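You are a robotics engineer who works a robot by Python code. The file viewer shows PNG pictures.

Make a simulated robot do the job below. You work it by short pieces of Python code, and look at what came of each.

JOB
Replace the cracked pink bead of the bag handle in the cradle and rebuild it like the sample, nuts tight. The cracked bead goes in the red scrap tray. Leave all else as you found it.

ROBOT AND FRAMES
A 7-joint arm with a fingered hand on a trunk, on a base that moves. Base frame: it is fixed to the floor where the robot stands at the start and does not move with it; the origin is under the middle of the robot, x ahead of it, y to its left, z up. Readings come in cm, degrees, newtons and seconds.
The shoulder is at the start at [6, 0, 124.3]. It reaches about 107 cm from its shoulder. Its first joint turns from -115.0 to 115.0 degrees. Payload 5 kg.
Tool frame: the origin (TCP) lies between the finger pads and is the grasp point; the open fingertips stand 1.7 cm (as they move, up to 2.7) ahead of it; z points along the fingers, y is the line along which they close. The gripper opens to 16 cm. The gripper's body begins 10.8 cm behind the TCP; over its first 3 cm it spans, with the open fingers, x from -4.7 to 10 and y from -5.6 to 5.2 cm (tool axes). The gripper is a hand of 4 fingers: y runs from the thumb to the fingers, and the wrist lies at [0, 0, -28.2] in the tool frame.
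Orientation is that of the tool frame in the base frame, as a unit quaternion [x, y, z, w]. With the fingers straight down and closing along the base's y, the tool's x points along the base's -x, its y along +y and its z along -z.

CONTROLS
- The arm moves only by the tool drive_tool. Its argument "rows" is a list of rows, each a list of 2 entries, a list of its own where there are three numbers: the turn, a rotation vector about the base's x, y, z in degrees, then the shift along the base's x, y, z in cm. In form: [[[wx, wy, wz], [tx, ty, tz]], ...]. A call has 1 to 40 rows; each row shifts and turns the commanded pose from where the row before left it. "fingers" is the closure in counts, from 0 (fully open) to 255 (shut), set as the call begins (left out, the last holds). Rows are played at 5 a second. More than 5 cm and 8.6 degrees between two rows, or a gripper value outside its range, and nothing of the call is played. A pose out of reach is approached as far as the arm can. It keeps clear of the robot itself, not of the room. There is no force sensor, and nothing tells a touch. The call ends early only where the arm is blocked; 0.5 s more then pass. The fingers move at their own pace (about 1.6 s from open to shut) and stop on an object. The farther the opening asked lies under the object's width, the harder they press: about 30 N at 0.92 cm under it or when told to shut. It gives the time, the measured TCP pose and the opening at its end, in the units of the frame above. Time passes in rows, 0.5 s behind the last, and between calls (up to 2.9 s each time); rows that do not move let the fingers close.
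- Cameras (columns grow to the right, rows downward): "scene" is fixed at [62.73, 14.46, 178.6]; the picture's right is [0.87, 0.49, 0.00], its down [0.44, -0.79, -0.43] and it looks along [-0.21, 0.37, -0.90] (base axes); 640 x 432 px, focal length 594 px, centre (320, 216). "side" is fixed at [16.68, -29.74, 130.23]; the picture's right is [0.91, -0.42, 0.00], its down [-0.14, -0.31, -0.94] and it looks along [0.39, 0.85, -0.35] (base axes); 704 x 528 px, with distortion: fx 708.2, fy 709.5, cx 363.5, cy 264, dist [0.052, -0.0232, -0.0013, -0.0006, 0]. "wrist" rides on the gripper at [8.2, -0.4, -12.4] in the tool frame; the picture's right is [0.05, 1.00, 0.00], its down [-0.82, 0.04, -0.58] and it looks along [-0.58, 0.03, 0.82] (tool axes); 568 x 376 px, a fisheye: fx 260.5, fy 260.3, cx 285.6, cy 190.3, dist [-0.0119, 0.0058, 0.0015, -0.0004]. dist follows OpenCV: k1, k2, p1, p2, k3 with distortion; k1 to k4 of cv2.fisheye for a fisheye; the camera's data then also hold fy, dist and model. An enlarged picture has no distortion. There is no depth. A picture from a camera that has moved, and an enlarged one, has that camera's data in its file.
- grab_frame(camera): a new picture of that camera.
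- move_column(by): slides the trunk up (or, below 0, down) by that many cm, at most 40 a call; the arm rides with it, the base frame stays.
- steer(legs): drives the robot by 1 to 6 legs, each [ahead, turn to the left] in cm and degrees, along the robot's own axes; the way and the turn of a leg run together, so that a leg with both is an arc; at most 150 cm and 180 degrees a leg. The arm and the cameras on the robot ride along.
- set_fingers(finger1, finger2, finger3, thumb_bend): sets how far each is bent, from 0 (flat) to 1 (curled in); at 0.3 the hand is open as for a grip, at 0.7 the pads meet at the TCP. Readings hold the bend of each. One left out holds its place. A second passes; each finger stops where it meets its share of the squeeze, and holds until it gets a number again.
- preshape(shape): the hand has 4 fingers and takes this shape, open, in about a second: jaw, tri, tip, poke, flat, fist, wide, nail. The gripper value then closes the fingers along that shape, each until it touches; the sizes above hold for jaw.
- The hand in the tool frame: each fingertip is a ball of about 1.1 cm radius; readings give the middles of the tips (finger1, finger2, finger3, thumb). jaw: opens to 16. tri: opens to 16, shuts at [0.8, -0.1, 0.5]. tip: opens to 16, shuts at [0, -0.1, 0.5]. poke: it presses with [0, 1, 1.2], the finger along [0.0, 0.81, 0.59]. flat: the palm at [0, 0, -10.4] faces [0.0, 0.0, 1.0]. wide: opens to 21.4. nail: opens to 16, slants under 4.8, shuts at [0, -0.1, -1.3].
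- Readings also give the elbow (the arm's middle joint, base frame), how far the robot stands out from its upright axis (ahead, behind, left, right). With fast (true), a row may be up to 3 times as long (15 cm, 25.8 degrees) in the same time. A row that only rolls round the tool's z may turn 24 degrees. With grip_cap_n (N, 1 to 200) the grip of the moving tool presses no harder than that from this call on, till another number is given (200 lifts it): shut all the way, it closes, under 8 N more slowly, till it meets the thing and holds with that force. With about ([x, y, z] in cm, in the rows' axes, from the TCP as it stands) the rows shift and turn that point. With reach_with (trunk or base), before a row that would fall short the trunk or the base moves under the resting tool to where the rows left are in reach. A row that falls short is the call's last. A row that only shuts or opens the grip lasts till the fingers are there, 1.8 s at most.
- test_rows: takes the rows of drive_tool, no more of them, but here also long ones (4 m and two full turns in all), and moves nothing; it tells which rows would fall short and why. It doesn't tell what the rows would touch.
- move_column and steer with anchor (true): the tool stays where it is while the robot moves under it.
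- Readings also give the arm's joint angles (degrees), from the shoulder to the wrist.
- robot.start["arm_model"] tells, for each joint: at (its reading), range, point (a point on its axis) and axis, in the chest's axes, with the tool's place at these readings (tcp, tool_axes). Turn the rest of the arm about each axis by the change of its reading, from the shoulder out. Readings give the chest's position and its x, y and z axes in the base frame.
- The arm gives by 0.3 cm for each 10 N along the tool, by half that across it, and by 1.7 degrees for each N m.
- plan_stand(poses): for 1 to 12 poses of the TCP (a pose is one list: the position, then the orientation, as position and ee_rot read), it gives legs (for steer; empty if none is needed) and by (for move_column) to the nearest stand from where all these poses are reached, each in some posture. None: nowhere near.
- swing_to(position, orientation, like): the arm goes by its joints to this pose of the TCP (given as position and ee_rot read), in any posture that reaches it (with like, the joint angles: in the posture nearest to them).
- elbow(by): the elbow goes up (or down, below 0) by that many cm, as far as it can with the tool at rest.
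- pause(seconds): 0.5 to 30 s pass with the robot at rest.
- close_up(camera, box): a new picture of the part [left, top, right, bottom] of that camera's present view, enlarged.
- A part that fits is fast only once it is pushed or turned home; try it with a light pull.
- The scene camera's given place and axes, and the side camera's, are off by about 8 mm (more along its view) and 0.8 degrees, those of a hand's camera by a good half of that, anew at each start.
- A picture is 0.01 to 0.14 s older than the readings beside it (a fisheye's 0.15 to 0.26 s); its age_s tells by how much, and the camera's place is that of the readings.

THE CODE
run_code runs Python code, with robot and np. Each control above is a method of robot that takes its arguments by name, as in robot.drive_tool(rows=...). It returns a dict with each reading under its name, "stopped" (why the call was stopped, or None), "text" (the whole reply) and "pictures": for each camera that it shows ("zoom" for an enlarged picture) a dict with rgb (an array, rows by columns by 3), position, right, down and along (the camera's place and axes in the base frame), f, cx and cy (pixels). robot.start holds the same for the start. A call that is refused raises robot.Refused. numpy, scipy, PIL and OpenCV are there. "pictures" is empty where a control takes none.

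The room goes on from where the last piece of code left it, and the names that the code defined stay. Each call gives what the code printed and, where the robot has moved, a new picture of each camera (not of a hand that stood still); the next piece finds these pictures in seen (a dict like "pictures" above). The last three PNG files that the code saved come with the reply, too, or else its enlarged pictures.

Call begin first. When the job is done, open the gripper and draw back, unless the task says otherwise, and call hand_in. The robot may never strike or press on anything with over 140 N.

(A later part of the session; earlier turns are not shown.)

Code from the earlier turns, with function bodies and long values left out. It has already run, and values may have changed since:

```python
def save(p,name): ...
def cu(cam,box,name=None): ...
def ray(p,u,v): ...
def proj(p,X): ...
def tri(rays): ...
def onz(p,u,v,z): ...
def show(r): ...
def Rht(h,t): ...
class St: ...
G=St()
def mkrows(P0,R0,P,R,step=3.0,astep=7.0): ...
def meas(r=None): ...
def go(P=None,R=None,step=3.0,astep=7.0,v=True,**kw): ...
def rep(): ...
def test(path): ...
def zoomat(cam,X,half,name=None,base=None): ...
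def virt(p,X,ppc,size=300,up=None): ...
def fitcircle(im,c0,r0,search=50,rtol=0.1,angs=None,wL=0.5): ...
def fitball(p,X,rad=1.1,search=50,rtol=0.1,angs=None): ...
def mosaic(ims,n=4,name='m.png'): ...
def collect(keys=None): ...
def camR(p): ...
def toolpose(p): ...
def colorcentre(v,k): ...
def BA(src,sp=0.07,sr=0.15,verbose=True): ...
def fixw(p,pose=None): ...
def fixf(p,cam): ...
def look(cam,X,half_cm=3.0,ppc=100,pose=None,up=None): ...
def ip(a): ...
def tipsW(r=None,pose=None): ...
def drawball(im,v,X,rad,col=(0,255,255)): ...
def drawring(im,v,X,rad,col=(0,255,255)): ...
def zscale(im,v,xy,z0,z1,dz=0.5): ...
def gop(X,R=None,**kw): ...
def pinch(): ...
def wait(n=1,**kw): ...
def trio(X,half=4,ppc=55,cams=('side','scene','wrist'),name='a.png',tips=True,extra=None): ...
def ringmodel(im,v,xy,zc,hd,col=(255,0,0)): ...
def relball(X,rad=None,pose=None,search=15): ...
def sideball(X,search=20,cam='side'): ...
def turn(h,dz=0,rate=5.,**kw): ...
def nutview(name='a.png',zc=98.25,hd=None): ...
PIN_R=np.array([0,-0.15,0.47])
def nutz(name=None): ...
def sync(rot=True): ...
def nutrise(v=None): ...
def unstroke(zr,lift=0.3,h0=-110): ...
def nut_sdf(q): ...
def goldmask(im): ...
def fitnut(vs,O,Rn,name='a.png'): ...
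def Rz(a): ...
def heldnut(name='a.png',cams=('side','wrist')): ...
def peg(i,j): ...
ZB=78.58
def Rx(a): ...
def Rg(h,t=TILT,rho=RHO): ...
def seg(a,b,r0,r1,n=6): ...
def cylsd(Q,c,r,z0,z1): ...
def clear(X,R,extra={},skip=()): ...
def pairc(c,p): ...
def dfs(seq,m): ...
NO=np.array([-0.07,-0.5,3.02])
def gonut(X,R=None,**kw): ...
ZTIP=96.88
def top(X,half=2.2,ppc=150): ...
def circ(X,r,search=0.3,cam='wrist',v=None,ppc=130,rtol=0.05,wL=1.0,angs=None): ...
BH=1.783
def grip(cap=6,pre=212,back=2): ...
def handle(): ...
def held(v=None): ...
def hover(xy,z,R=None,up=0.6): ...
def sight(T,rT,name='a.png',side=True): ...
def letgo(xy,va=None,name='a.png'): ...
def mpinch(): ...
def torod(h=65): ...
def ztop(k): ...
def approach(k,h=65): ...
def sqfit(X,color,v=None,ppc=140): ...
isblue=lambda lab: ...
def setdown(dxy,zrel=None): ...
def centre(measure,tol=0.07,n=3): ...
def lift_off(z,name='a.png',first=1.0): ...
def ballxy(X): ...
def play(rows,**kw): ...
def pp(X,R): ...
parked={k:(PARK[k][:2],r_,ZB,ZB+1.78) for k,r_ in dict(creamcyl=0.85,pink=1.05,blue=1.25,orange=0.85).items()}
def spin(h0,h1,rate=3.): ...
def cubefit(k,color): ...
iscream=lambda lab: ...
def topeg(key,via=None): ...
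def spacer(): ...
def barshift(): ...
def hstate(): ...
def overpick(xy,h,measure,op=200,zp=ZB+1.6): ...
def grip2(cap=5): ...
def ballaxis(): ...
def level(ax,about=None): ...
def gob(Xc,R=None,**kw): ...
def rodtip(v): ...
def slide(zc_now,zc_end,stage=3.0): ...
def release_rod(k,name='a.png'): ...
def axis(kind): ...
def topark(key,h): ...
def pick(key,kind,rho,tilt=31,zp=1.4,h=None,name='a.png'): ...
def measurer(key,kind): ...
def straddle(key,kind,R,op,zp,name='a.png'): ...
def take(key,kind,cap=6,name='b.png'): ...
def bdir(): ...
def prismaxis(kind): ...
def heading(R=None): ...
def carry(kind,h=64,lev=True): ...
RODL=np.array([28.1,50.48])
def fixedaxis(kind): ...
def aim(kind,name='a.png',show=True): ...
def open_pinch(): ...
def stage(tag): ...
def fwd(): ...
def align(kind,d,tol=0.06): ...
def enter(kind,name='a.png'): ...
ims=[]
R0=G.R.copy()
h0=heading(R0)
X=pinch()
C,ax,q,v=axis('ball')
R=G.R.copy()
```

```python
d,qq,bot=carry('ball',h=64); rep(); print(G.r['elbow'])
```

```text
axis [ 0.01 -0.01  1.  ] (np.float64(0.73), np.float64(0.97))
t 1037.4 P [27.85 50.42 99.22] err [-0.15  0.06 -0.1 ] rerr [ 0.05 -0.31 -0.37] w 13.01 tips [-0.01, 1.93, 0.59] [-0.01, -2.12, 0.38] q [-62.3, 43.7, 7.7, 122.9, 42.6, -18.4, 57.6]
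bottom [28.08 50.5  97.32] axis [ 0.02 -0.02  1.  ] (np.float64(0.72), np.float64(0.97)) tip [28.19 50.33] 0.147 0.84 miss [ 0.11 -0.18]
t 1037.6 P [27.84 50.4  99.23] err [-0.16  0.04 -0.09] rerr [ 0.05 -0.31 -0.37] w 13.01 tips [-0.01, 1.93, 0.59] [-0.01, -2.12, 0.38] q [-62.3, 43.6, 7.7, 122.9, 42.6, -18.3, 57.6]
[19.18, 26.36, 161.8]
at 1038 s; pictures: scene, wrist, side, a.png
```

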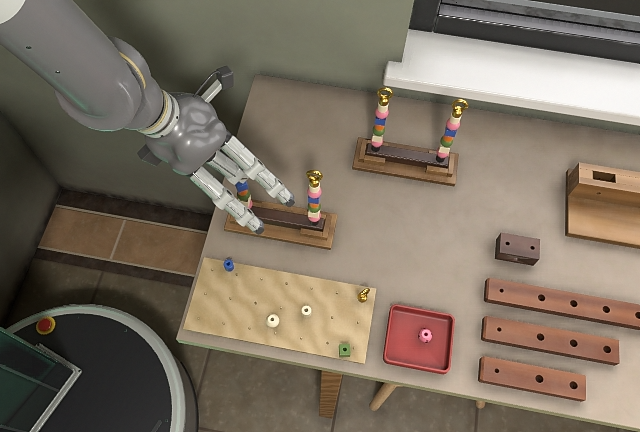

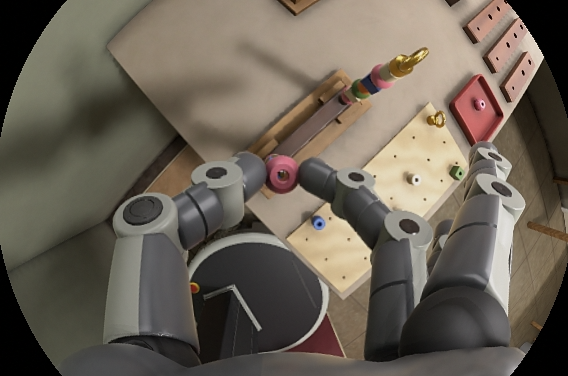

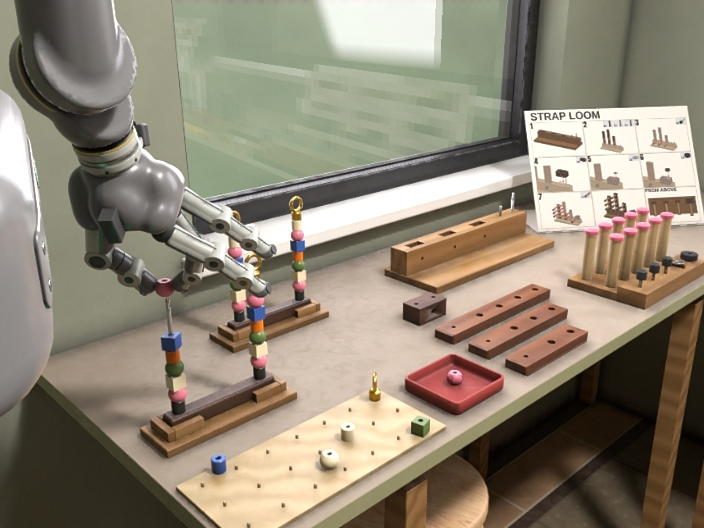

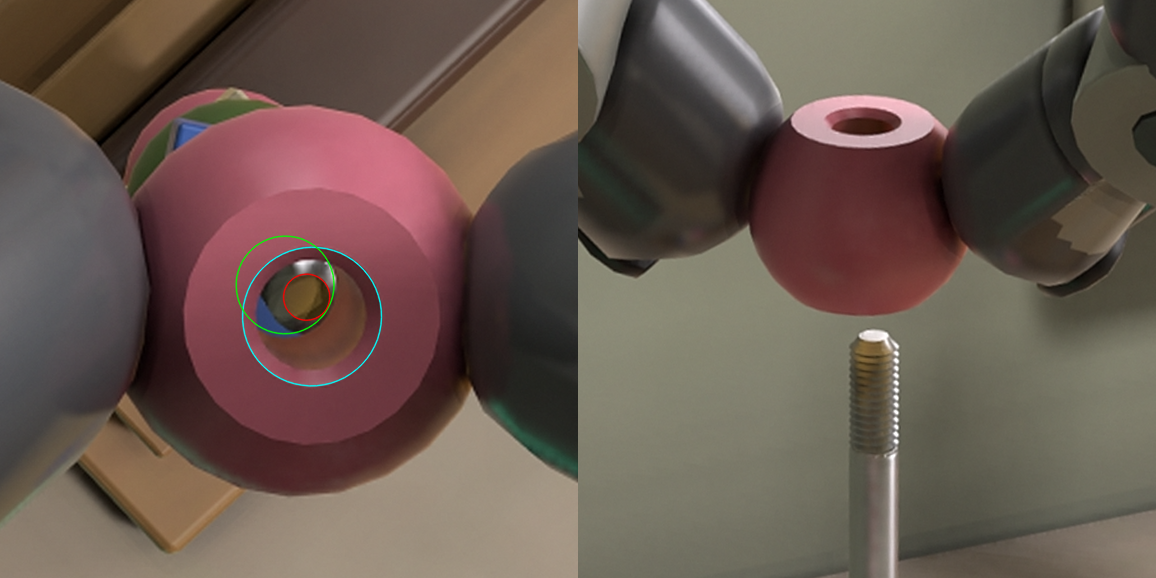

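```python
go(G.P+np.r_[d*0.7,0],v=False); wait(1); d,qq,bot=aim('ball')
```

```text
bottom [28.15 50.38 97.33] axis [ 0.02 -0.02  1.  ] (np.float64(0.73), np.float64(0.97)) tip [28.22 50.3 ] 0.147 0.46 miss [ 0.06 -0.09]
at 1038 s; pictures: scene, wrist, side, a.png
```

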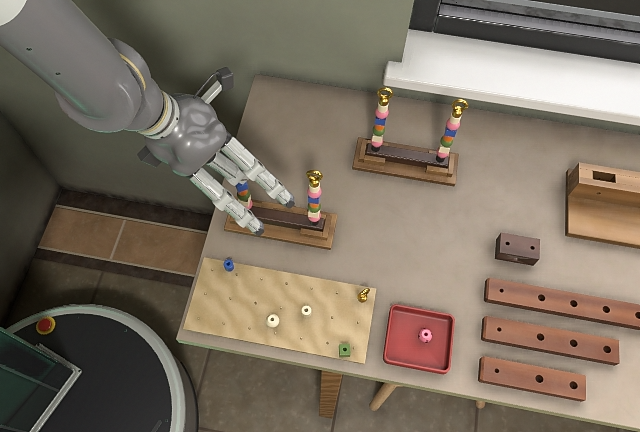

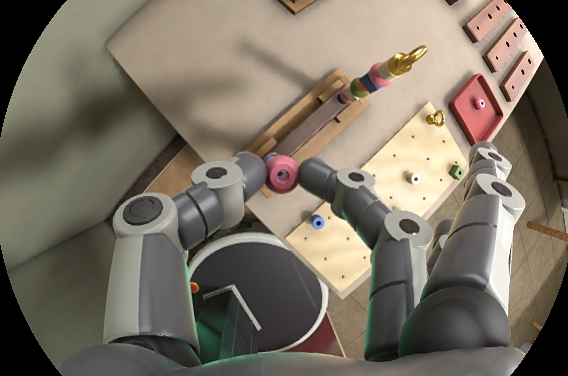

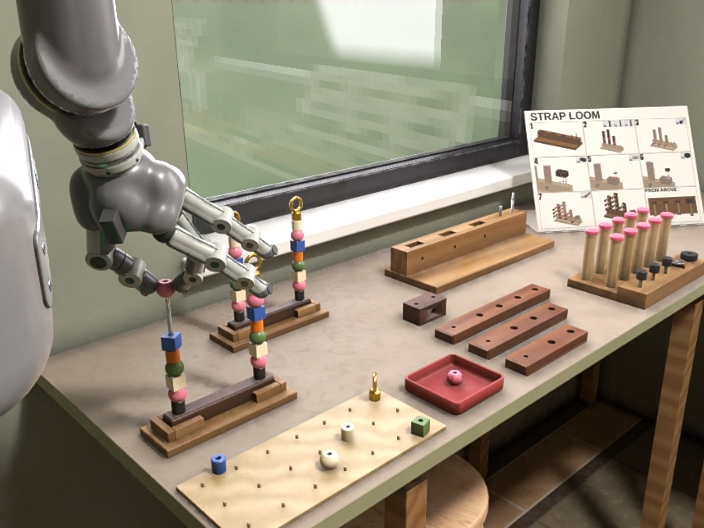

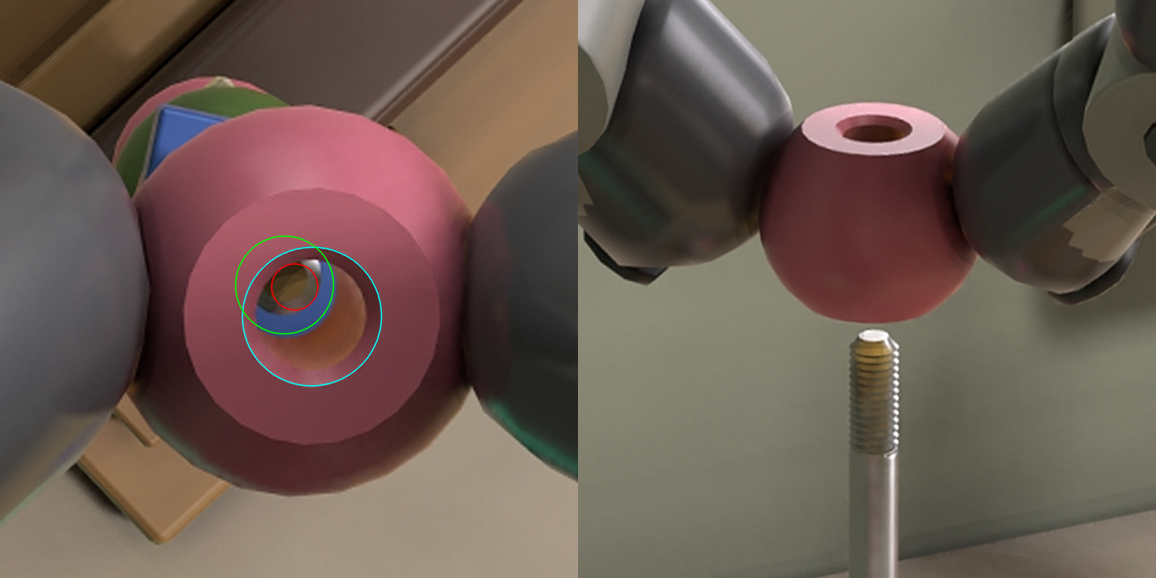

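```python
go(G.P+0.02*bdir()+[0,0,-0.9],step=0.1,v=False); wait(1); rep()
C,ax,q,v=fixedaxis('ball'); print('centre',C,C-pinch(),ax,q,hstate())
v2=look('side',[*RODL,ZTIP],2.89,100); mosaic([v['rgb'],v2['rgb'][:578,:578]],2,'a.png')
```

```text
t 1041.0 P [27.94 50.32 98.27] err [-0.15  0.09 -0.15] rerr [ 0.05 -0.31 -0.37] w 13.01 tips [-0.01, 1.93, 0.59] [-0.01, -2.12, 0.38] q [-61.2, 45.1, 8.6, 122.6, 41.8, -19.7, 58.4]
centre [28.19 50.36 97.33] [ 0.02 -0.08 -0.64] [ 0.02 -0.02  1.  ] (np.float64(0.72), np.float64(0.96)) (array([ 0.02, -0.  ,  0.58]), array([0.07, 0.  , 0.98]))
at 1041 s; pictures: scene, wrist, side, a.png
```

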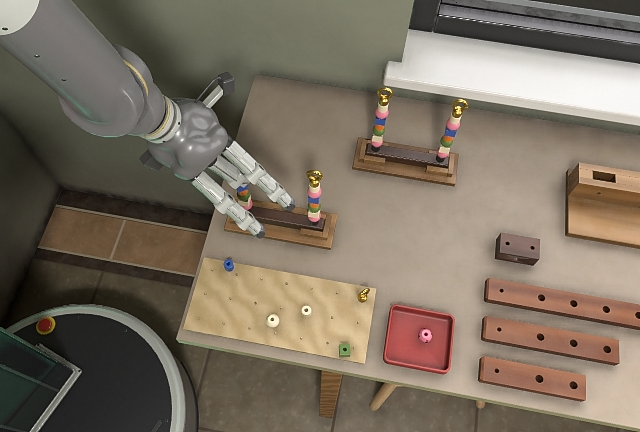

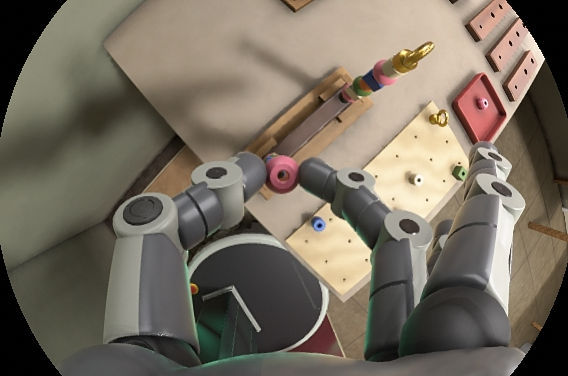

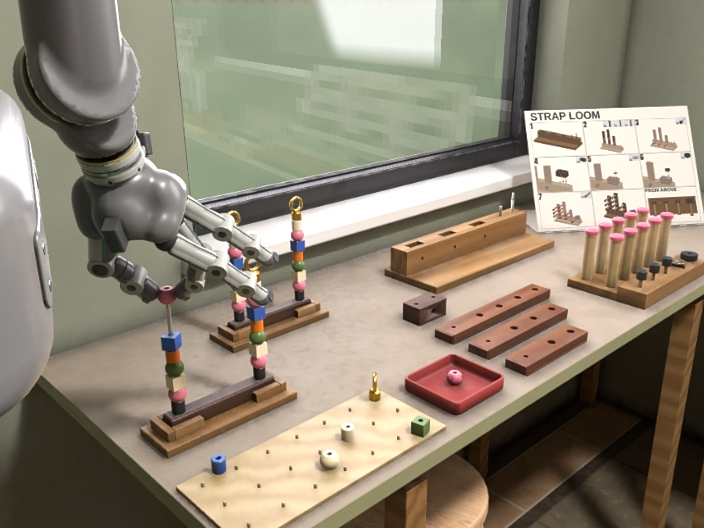

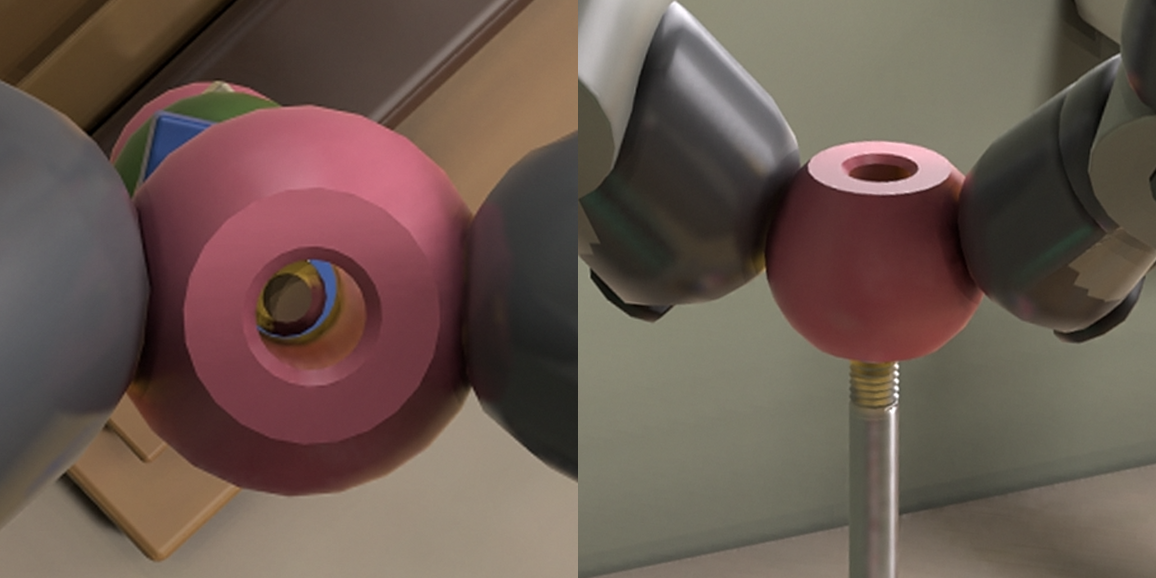

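```python
ok=slide(C[2], ztop(1)-BH/2+0.35)
if ok: release_rod(1)
```

```text
z 95.8 bar [0.07 0.   0.99] far [0.02 0.   0.6 ] err [ 0.01  0.06 -0.02]
z 94.3 bar [ 0.09 -0.01  0.99] far [ 0.04 -0.    0.6 ] err [-0.02 -0.08 -0.  ]
z 93.4 bar [ 0.07 -0.01  0.99] far [ 0.03 -0.    0.59] err [-0.01 -0.04 -0.1 ]
(array([ 0.03, -0.  ,  0.59]), array([ 0.07, -0.01,  0.98]))
at 1049 s; pictures: scene, wrist, side, a.png
```

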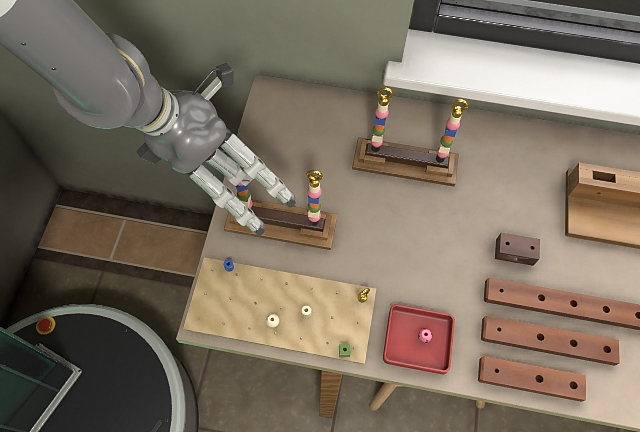

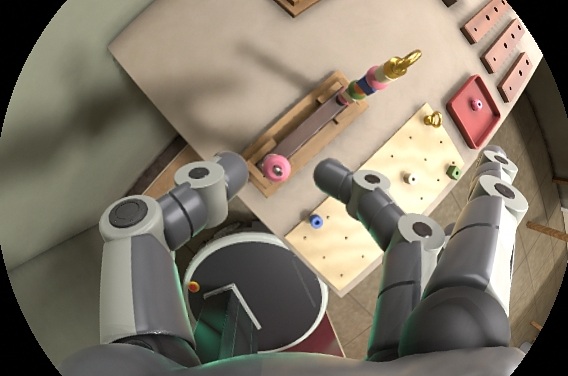

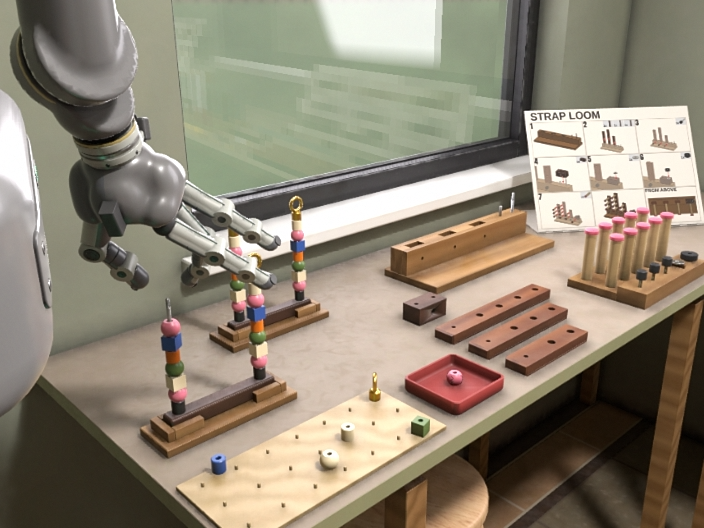

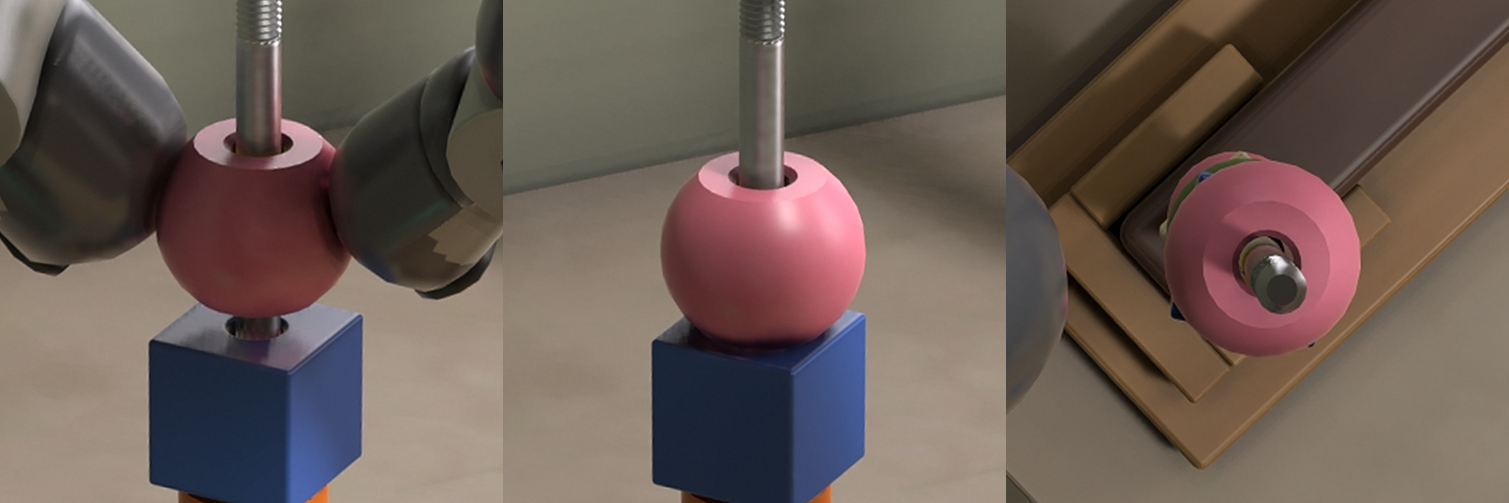

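```python
pk=peg(1,4)[:2]; R=Rg(63,31,0.8)
test([pp([*pinch()[:2],102.8],G.R),pp([*pk,102.8],R),pp([*pk,ZB+1.68],R)])
pk=topark('creamcyl',63)
straddle('creamcyl','cyl',R,215,1.68); rep()
```

```text
every row is in reach
fingertips at the last pose, as now bent (base frame): [[58.4, 35.5, 83.7], [49.3, 38.7, 80.1], [56.0, 31.0, 80.6], [43.9, 41.3, 80.2]]
seen [46.67 39.82 80.36] peg [46.66 39.86]
off [-0.06  0.02]; 
off [-0.08 -0.04]; off [-0.08 -0.04]; off [0.05 0.13]; 
off [ 0.05 -0.  ] height 1.6 w 2.48
t 1063.8 P [46.54 39.68 80.61] err [0.03 0.06 0.04] rerr [-0.14  0.24  0.03] w 2.48 tips [0.03, 2.31, 0.75] [-0.06, -2.58, 0.42] q [-18.4, 75.6, 20.3, 106.3, 6.3, -28.7, 54.9]
at 1064 s; pictures: scene, wrist, side, a.png
```

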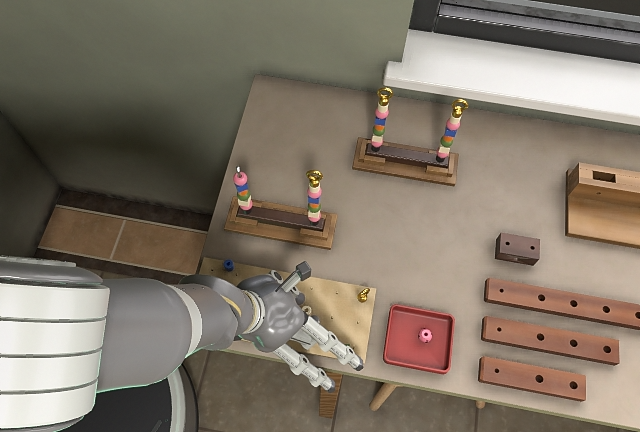

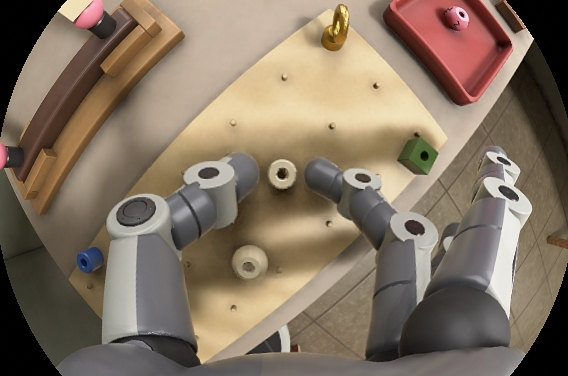

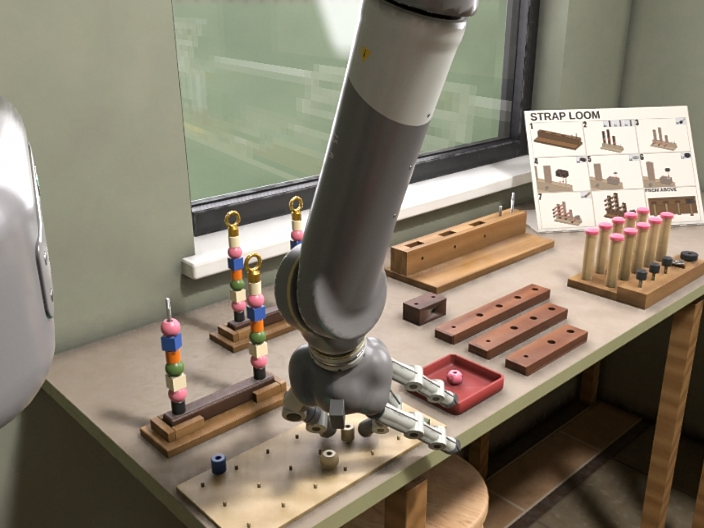

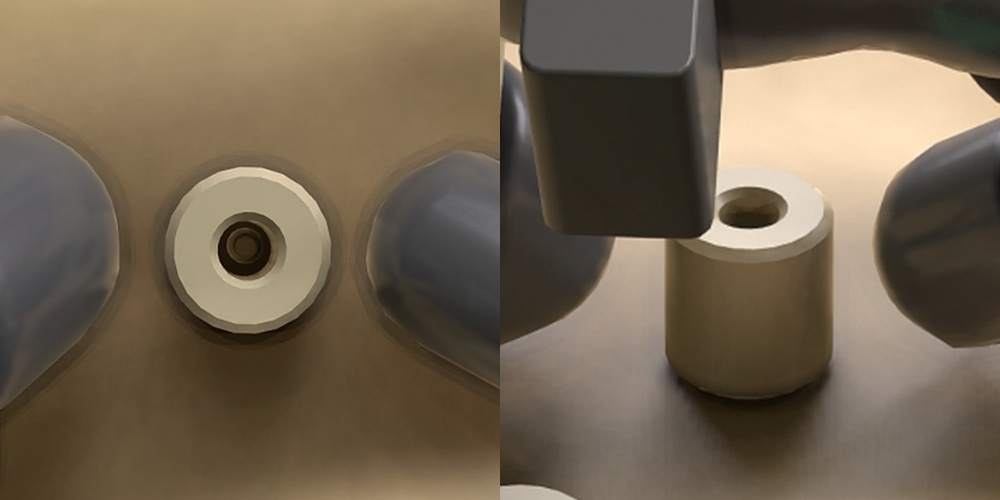

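```python
go(G.P+0.07*bdir()+[0,0,0.07],v=False); wait(1); print(mpinch()[2]-ZB)
take('creamcyl','cyl')
```

```text
1.6058397545900363
grip w 1.19 tips [[3.0, 10.87, -0.3], [-0.03, 1.55, 0.73], [-3.01, 10.9, -0.31], [-0.02, -1.87, 0.37]] [0.16, 0.67, 0.16, 0.66]
centre-pinch [-0.07  0.07 -0.79] axis [ 0.03 -0.02  1.  ] (np.float64(0.98), 21.0) [[3.02, 11.8, -0.99], [-0.03, 1.55, 0.73], [-3.01, 11.84, -1.05], [-0.02, -1.87, 0.37]]
at 1069 s; pictures: scene, wrist, side, b.png
```

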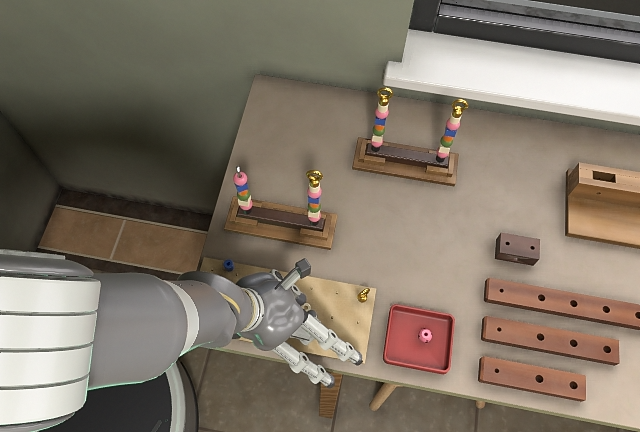

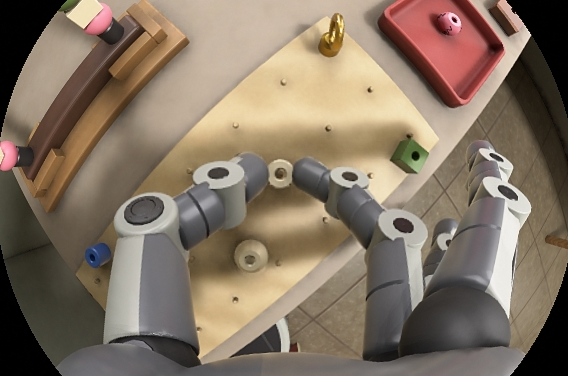

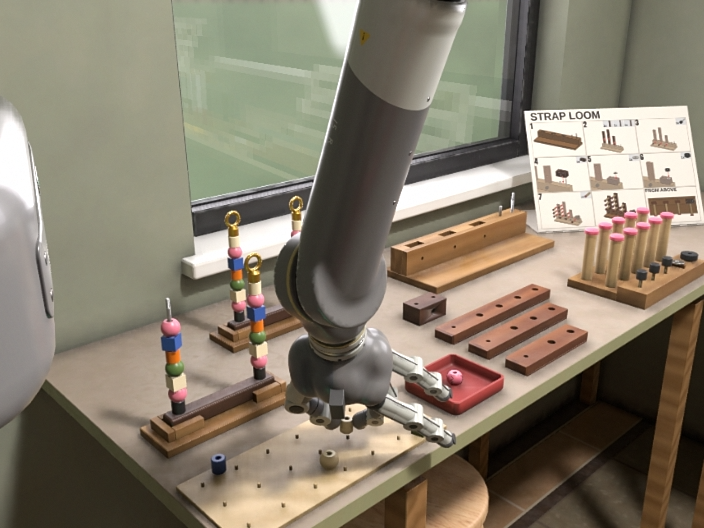

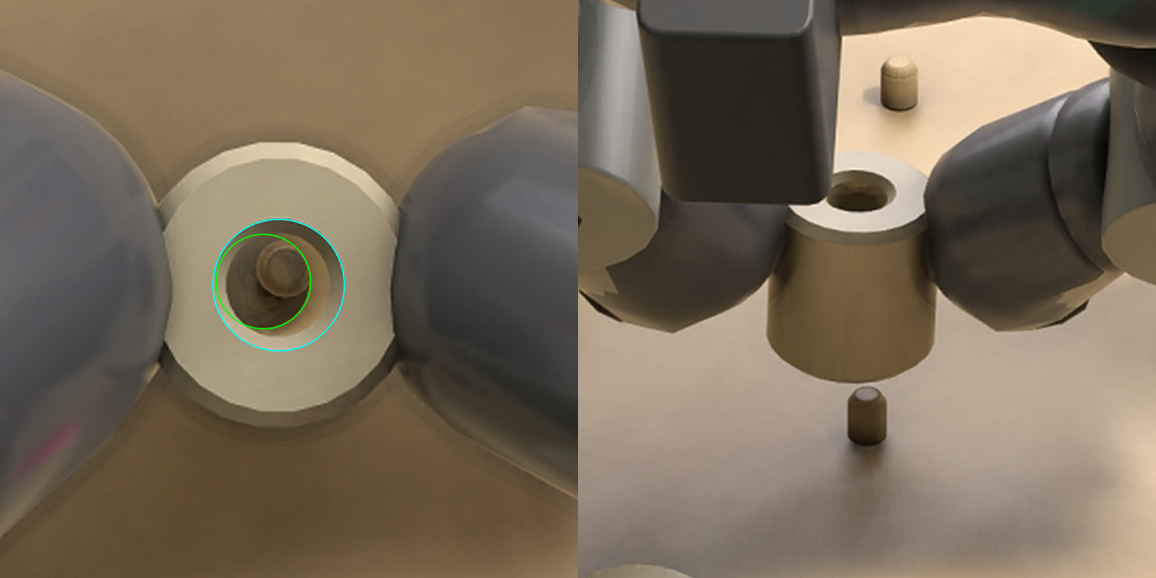

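```python
del parked['creamcyl']
go(G.P+[0,0,2.5],step=0.6,v=False); go(G.P+1.2*fwd(),step=0.6,v=False); wait(1)
C,ax,q,v=axis('cyl'); G.ba=G.R.T@ax; print(ax,q)
d,qq,bot=carry('cyl',h=64); rep(); print(G.r['elbow'])
```

```text
[ 0.03 -0.02  1.  ] (np.float64(0.96), 12.7)
axis [ 0.03 -0.03  1.  ] (np.float64(0.98), 21.2)
level by 2.1 deg
t 1081.0 P [28.16 50.16 99.65] err [ 0.1  -0.03  0.21] rerr [-0.36  0.11  0.12] w 12.64 tips [-0.03, 1.55, 0.73] [-0.02, -1.87, 0.37] q [-54.2, 44.5, 15.3, 126.0, 38.8, -27.3, 61.5]
bottom [28.1  50.48 97.33] axis [0. 0. 1.] (np.float64(0.94),) tip [28.05 50.58] 0.146 0.73 miss [-0.05  0.1 ]
t 1081.3 P [28.15 50.15 99.68] err [ 0.09 -0.04  0.24] rerr [-0.26  0.17  0.15] w 12.64 tips [-0.03, 1.55, 0.73] [-0.02, -1.87, 0.37] q [-54.2, 44.5, 15.3, 126.0, 38.8, -27.3, 61.5]
[22.84, 24.76, 161.25]
at 1081 s; pictures: scene, wrist, side, a.png
```

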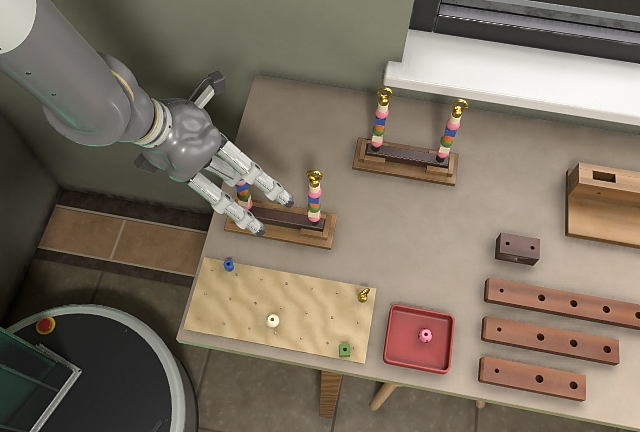

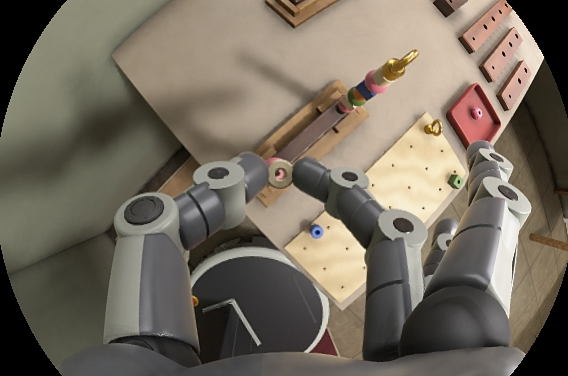

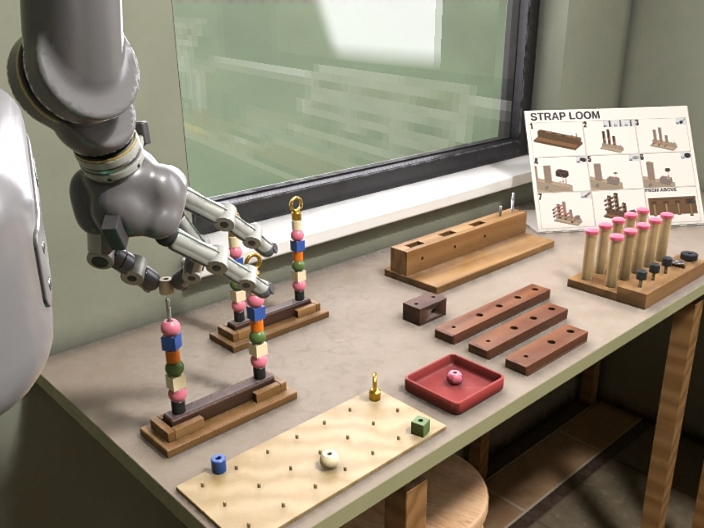

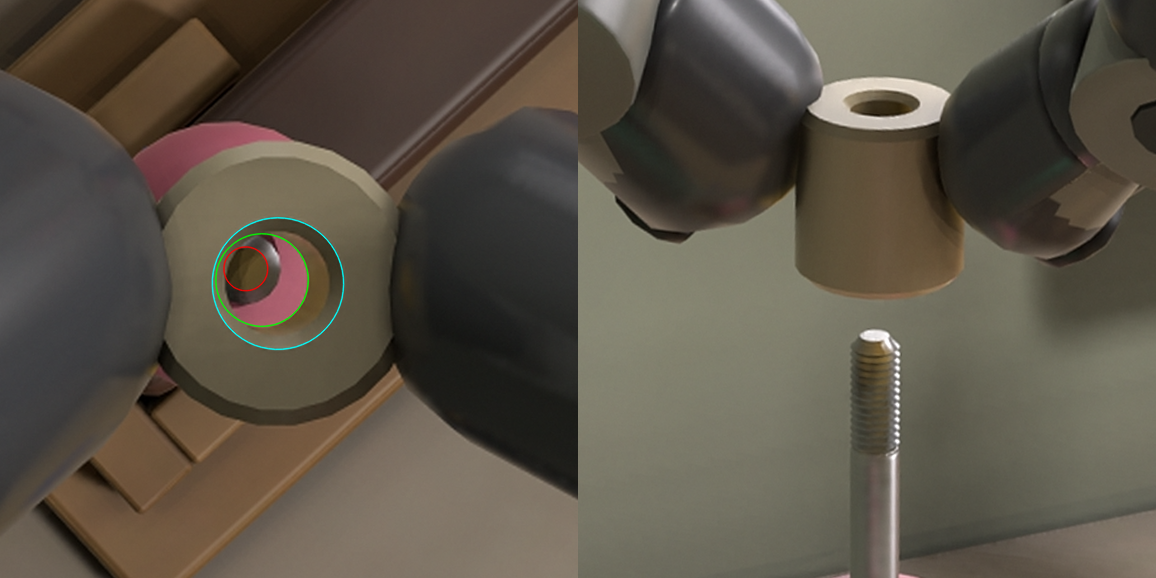

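```python
d=align('cyl',d); C=enter('cyl')
```

```text
bottom [28.07 50.54 97.33] axis [0. 0. 1.] (np.float64(0.94),) tip [28.01 50.62] 0.146 0.81 miss [-0.05  0.07]
bottom [28.03 50.59 97.33] axis [0. 0. 1.] (np.float64(0.97),) tip [27.97 50.64] 0.147 0.87 miss [-0.06  0.05]
bottom [27.99 50.62 97.33] axis [0. 0. 1.] (np.float64(0.94),) tip [28.06 50.6 ] 0.148 0.98 miss [ 0.07 -0.02]
bottom [28.04 50.61 97.33] axis [0. 0. 1.] (np.float64(0.93),) tip [28.04 50.65] 0.146 0.84 miss [0.01 0.04]
bottom [28.04 50.61 97.13] axis [0. 0. 1.] (np.float64(0.93),) tip [28.06 50.61] 0.146 0.81 miss [ 0.02 -0.  ]
t 1087.6 P [28.05 50.19 98.6 ] err [ 0.05 -0.13  0.16] rerr [-0.2   0.08  0.14] w 12.64 tips [-0.03, 1.55, 0.73] [-0.02, -1.87, 0.37] q [-54.1, 46.3, 15.6, 125.3, 38.5, -28.6, 62.1]
centre [28.04 50.61 97.22] [-0.05  0.05 -0.79] [0. 0. 1.] (np.float64(0.96),) (array([0.02, 0.  , 0.59]), array([0.07, 0.  , 0.98]))
at 1088 s; pictures: scene, wrist, side, b.png, a.png
```

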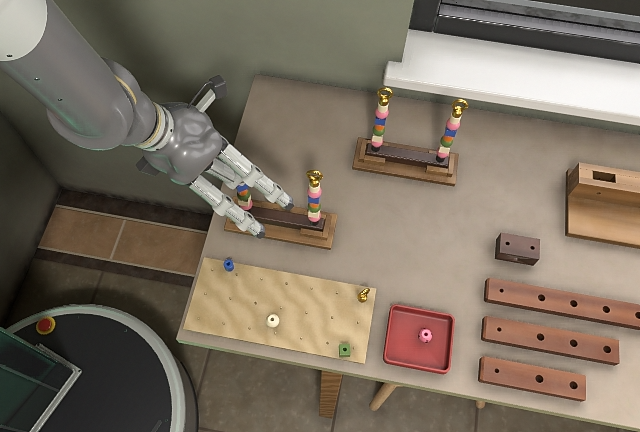

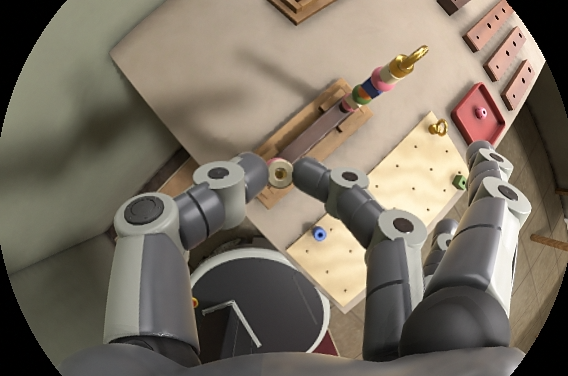

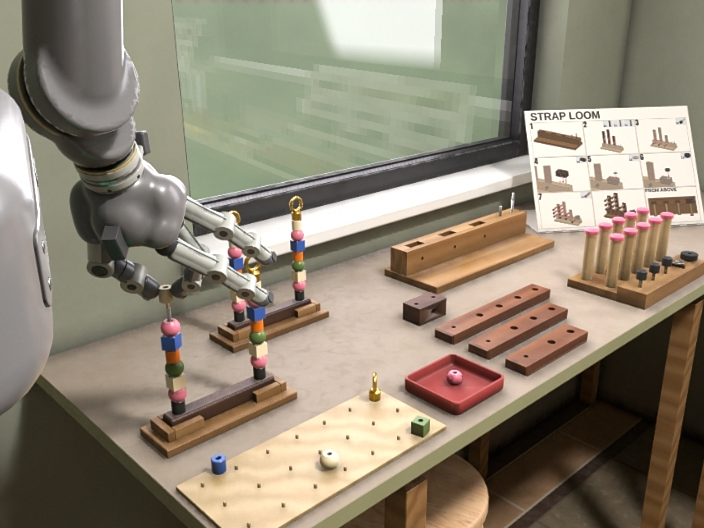

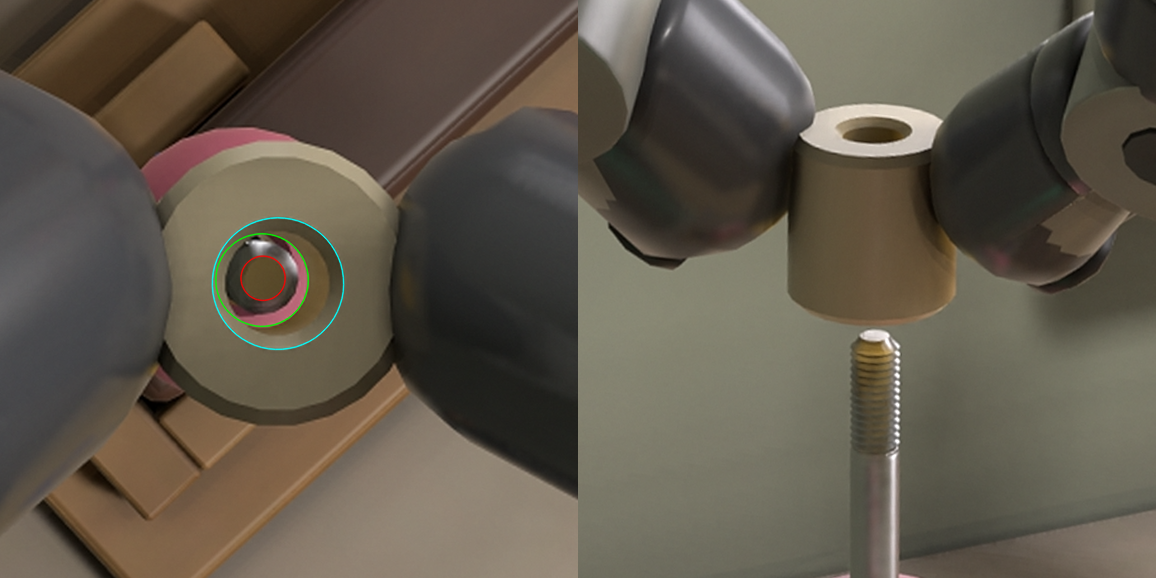

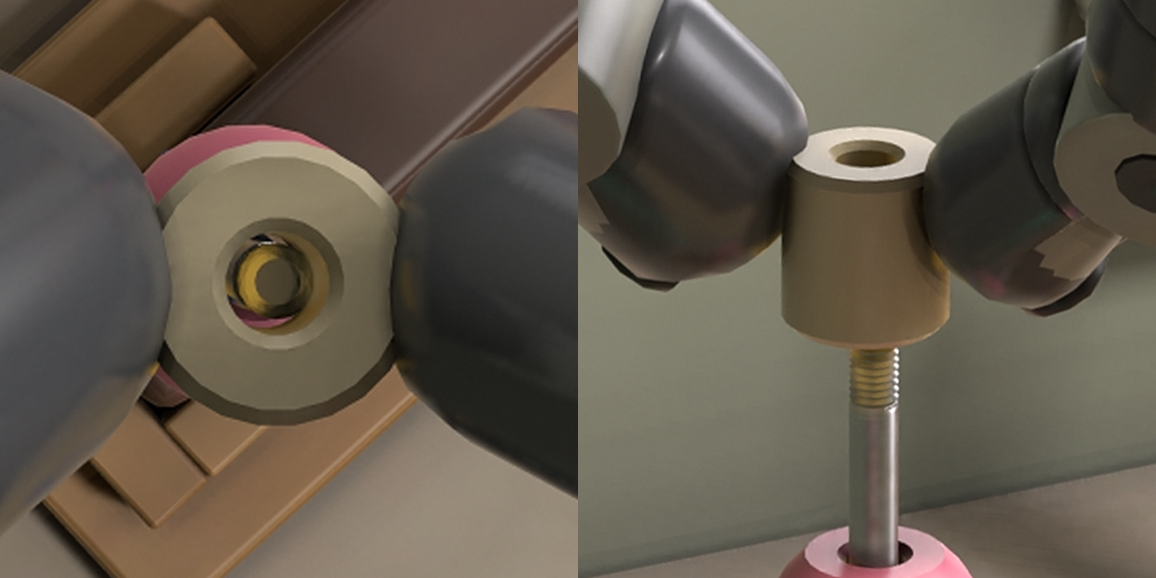

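```python
ok=slide(C[2], ztop(0)-BH/2+0.15)
if ok: release_rod(0)
```

```text
z 95.7 bar [ 0.07 -0.01  0.99] far [0.02 0.   0.6 ] err [ 0.12 -0.08 -0.  ]
z 95.0 bar [0.06 0.   0.99] far [0.01 0.   0.59] err [-0.05 -0.15  0.02]
(array([ 0.02, -0.  ,  0.58]), array([0.06, 0.  , 0.98]))
at 1093 s; pictures: scene, wrist, side, a.png
```

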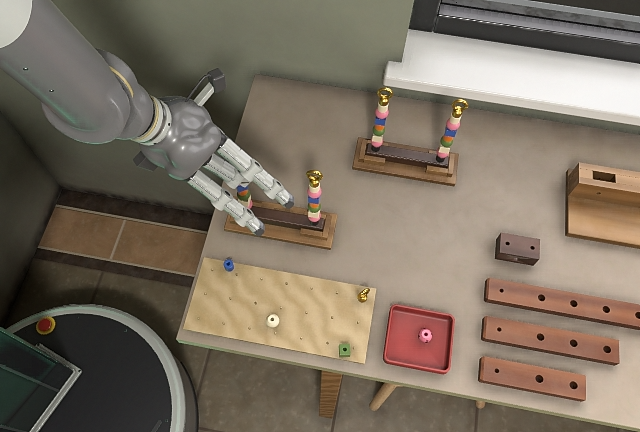

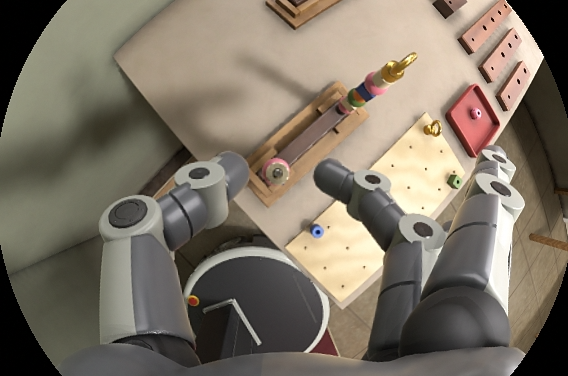

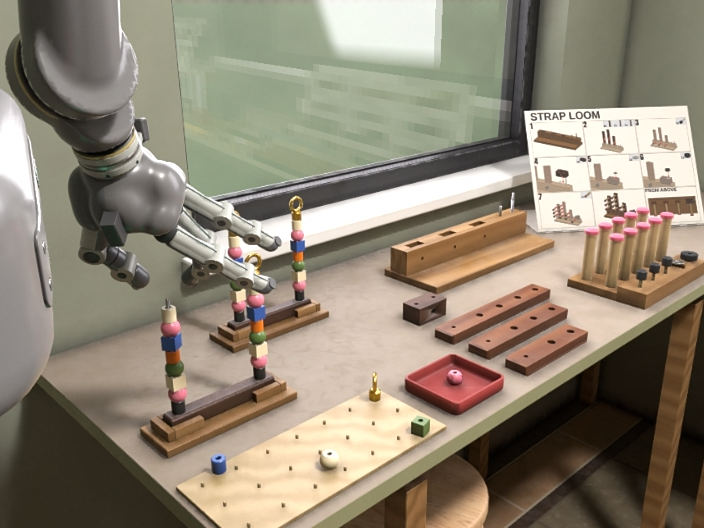

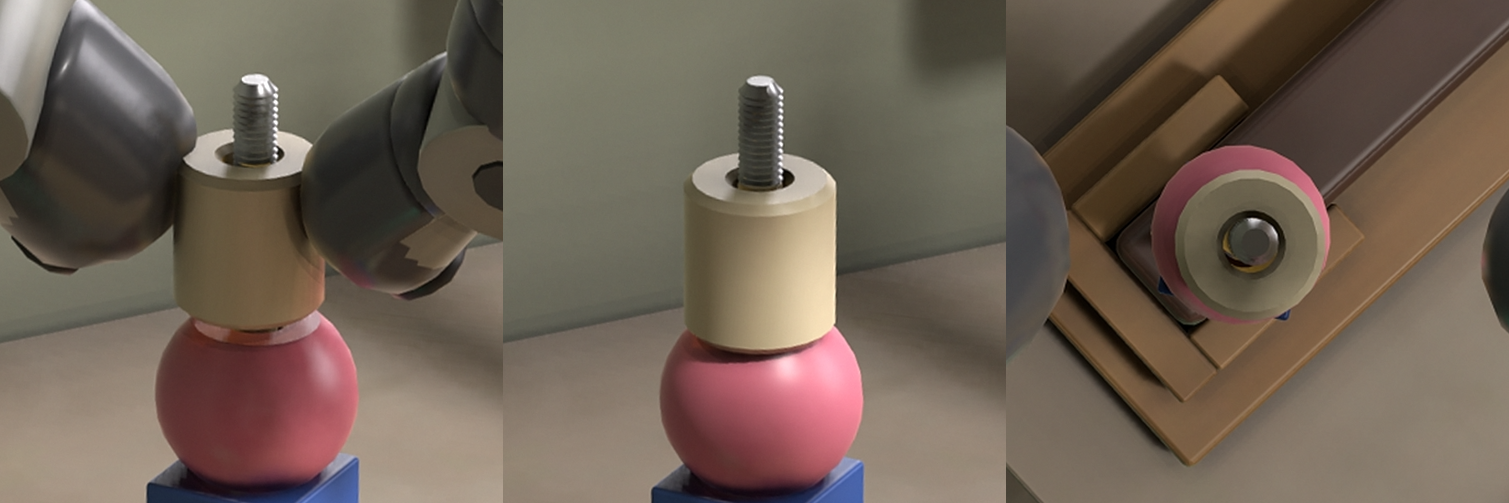

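```python
PIN=PIN_R
NP=np.array([53.73,46.96])
RN=lambda h:Rht(h,0)@Rx(-5.6)
path=[pp([*pinch()[:2],104],G.R),pp([*NP,104],RN(64)),pp([*NP,81.2],RN(64)),pp([*NP,106],RN(64)),pp([*RODL,106],RN(72)),pp([*RODL,98.6],RN(72))]
path+=[pp([*RODL,98.4],Rht(h,0)) for h in (30,-15,-60,-108)]
test(path); print(NO)
```

```text
every row is in reach
fingertips at the last pose, as now bent (base frame): [[15.2, 51.4, 100.5], [25.3, 51.3, 98.4], [17.3, 57.0, 100.2], [31.0, 49.5, 98.6]]
[-0.07 -0.5   3.02]
at 1093 s; pictures: scene, wrist, side
```

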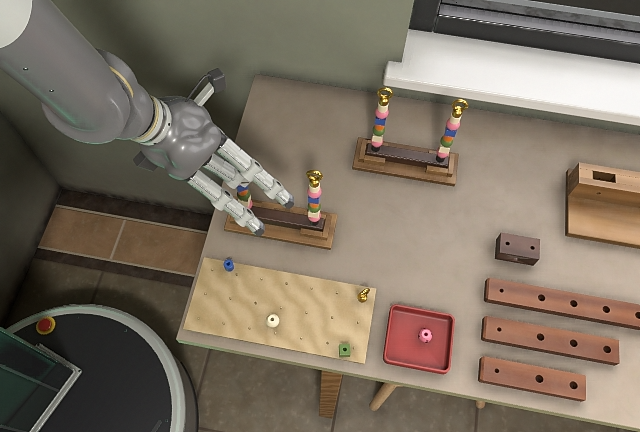

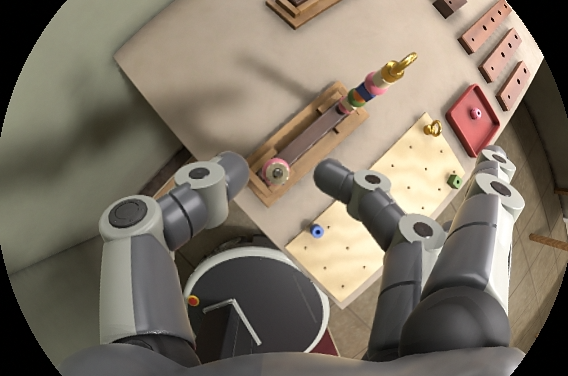

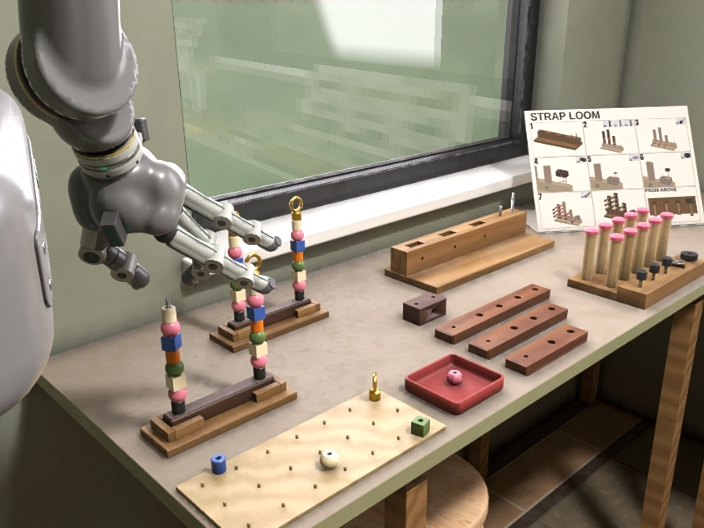

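```python
gop([*RODL,104],step=1.5,v=False)
gop([*RODL,104],Rht(70,0),astep=5); print(G.r['elbow']); G.h=70
for h in (25,-20,-65,-108):
    turn(h,rate=7); print(G.r['elbow'])
```

```text
t 1096.2 P [ 28.29  50.29 104.55] err [ 0.05 -0.14  0.08] rerr [-0.09 -0.07  0.21] w 3.77 tips [-0.03, 2.9, 0.55] [-0.03, -3.1, 0.36] q [-89.3, 46.5, -30.1, 102.2, 21.4, 47.2, 48.0]
[8.46, 30.29, 160.41]
t 1098.1 P [ 28.28  50.23 104.61] err [ 0.12 -0.11  0.14] rerr [-0.14  0.09  0.18] w 3.77 tips [-0.03, 2.9, 0.55] [-0.03, -3.1, 0.36] q [-96.7, 50.4, -40.5, 102.3, 31.3, 52.6, 83.6]
[4.88, 31.76, 158.83]
t 1099.9 P [ 28.19  50.09 104.46] err [ 0.14 -0.25 -0.01] rerr [-0.   -0.   -0.15] w 3.77 tips [-0.03, 2.9, 0.55] [-0.03, -3.1, 0.36] q [-100.5, 52.9, -45.7, 102.8, 36.4, 55.3, 124.3]
[2.75, 32.58, 157.54]
t 1101.6 P [ 28.01  50.28 104.61] err [ 0.05 -0.14  0.14] rerr [ 0.06  0.1  -0.09] w 3.77 tips [-0.03, 2.9, 0.55] [-0.03, -3.1, 0.36] q [-106.7, 59.1, -55.4, 102.6, 43.9, 63.4, 161.5]
[-0.63, 33.74, 154.27]
OFF [ 0.04 -0.15  0.12] None
Traceback (most recent call last):
  File "code152", line 4, in <module>
    turn(h,rate=7); print(G.r['elbow'])
    ~~~~^^^^^^^^^^
  File "code21", line 9, in turn
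    play(rows,**kw); G.h=h; rep()
    ~~~~^^^^^^^^^^^
  File "code61", line 10, in play
    print('OFF',Pm-G.P,r['stopped']); G.P,G.R=meas(); raise RuntimeError('short: '+r['text'])
                                                      ^^^^^^^^^^^^^^^^^^^^^^^^^^^^^^^^^^^^^^^
RuntimeError: short: t: 1102.5
position: [28.0, 50.38, 104.59]
ee_rot: [0.787, -0.617, -0.001, 0.0]
gripper_width: 3.77
shape: tip
bend: [0.01, 0.61, 0.03, 0.61]
fingertips: [[2.95, 12.49, -1.47], [-0.03, 2.9, 0.55], [-2.98, 12.23, -1.14], [-0.03, -3.1, 0.36]]
joint angles: [-106.8, 58.8, -55.5, 102.6, 43.4, 63.4, 172.8]
elbow: [-0.57, 33.54, 154.49]
out of reach, approached as far as the arm can: row 3 (row 3: the arm would meet the robot's body; short by 0.0 cm and 6.0 degrees)
joints allow a turn about the tool's z of: [0.0, -360.0]
trunk travel left (down, up): [-97.2, 1.8]
robot x, y, heading: [-0.07, -0.08, 0.1]
stands out: [36.4, 30.2, 56.4, 34.5]
chest position: [0.02, -0.05, 136.24]
chest axes: [[1.0, 0.0, 0.0002], [0.0, 1.0, -0.0003], [-0.0002, 0.0003, 1.0]]
at 1102 s; pictures: scene, wrist, side
```

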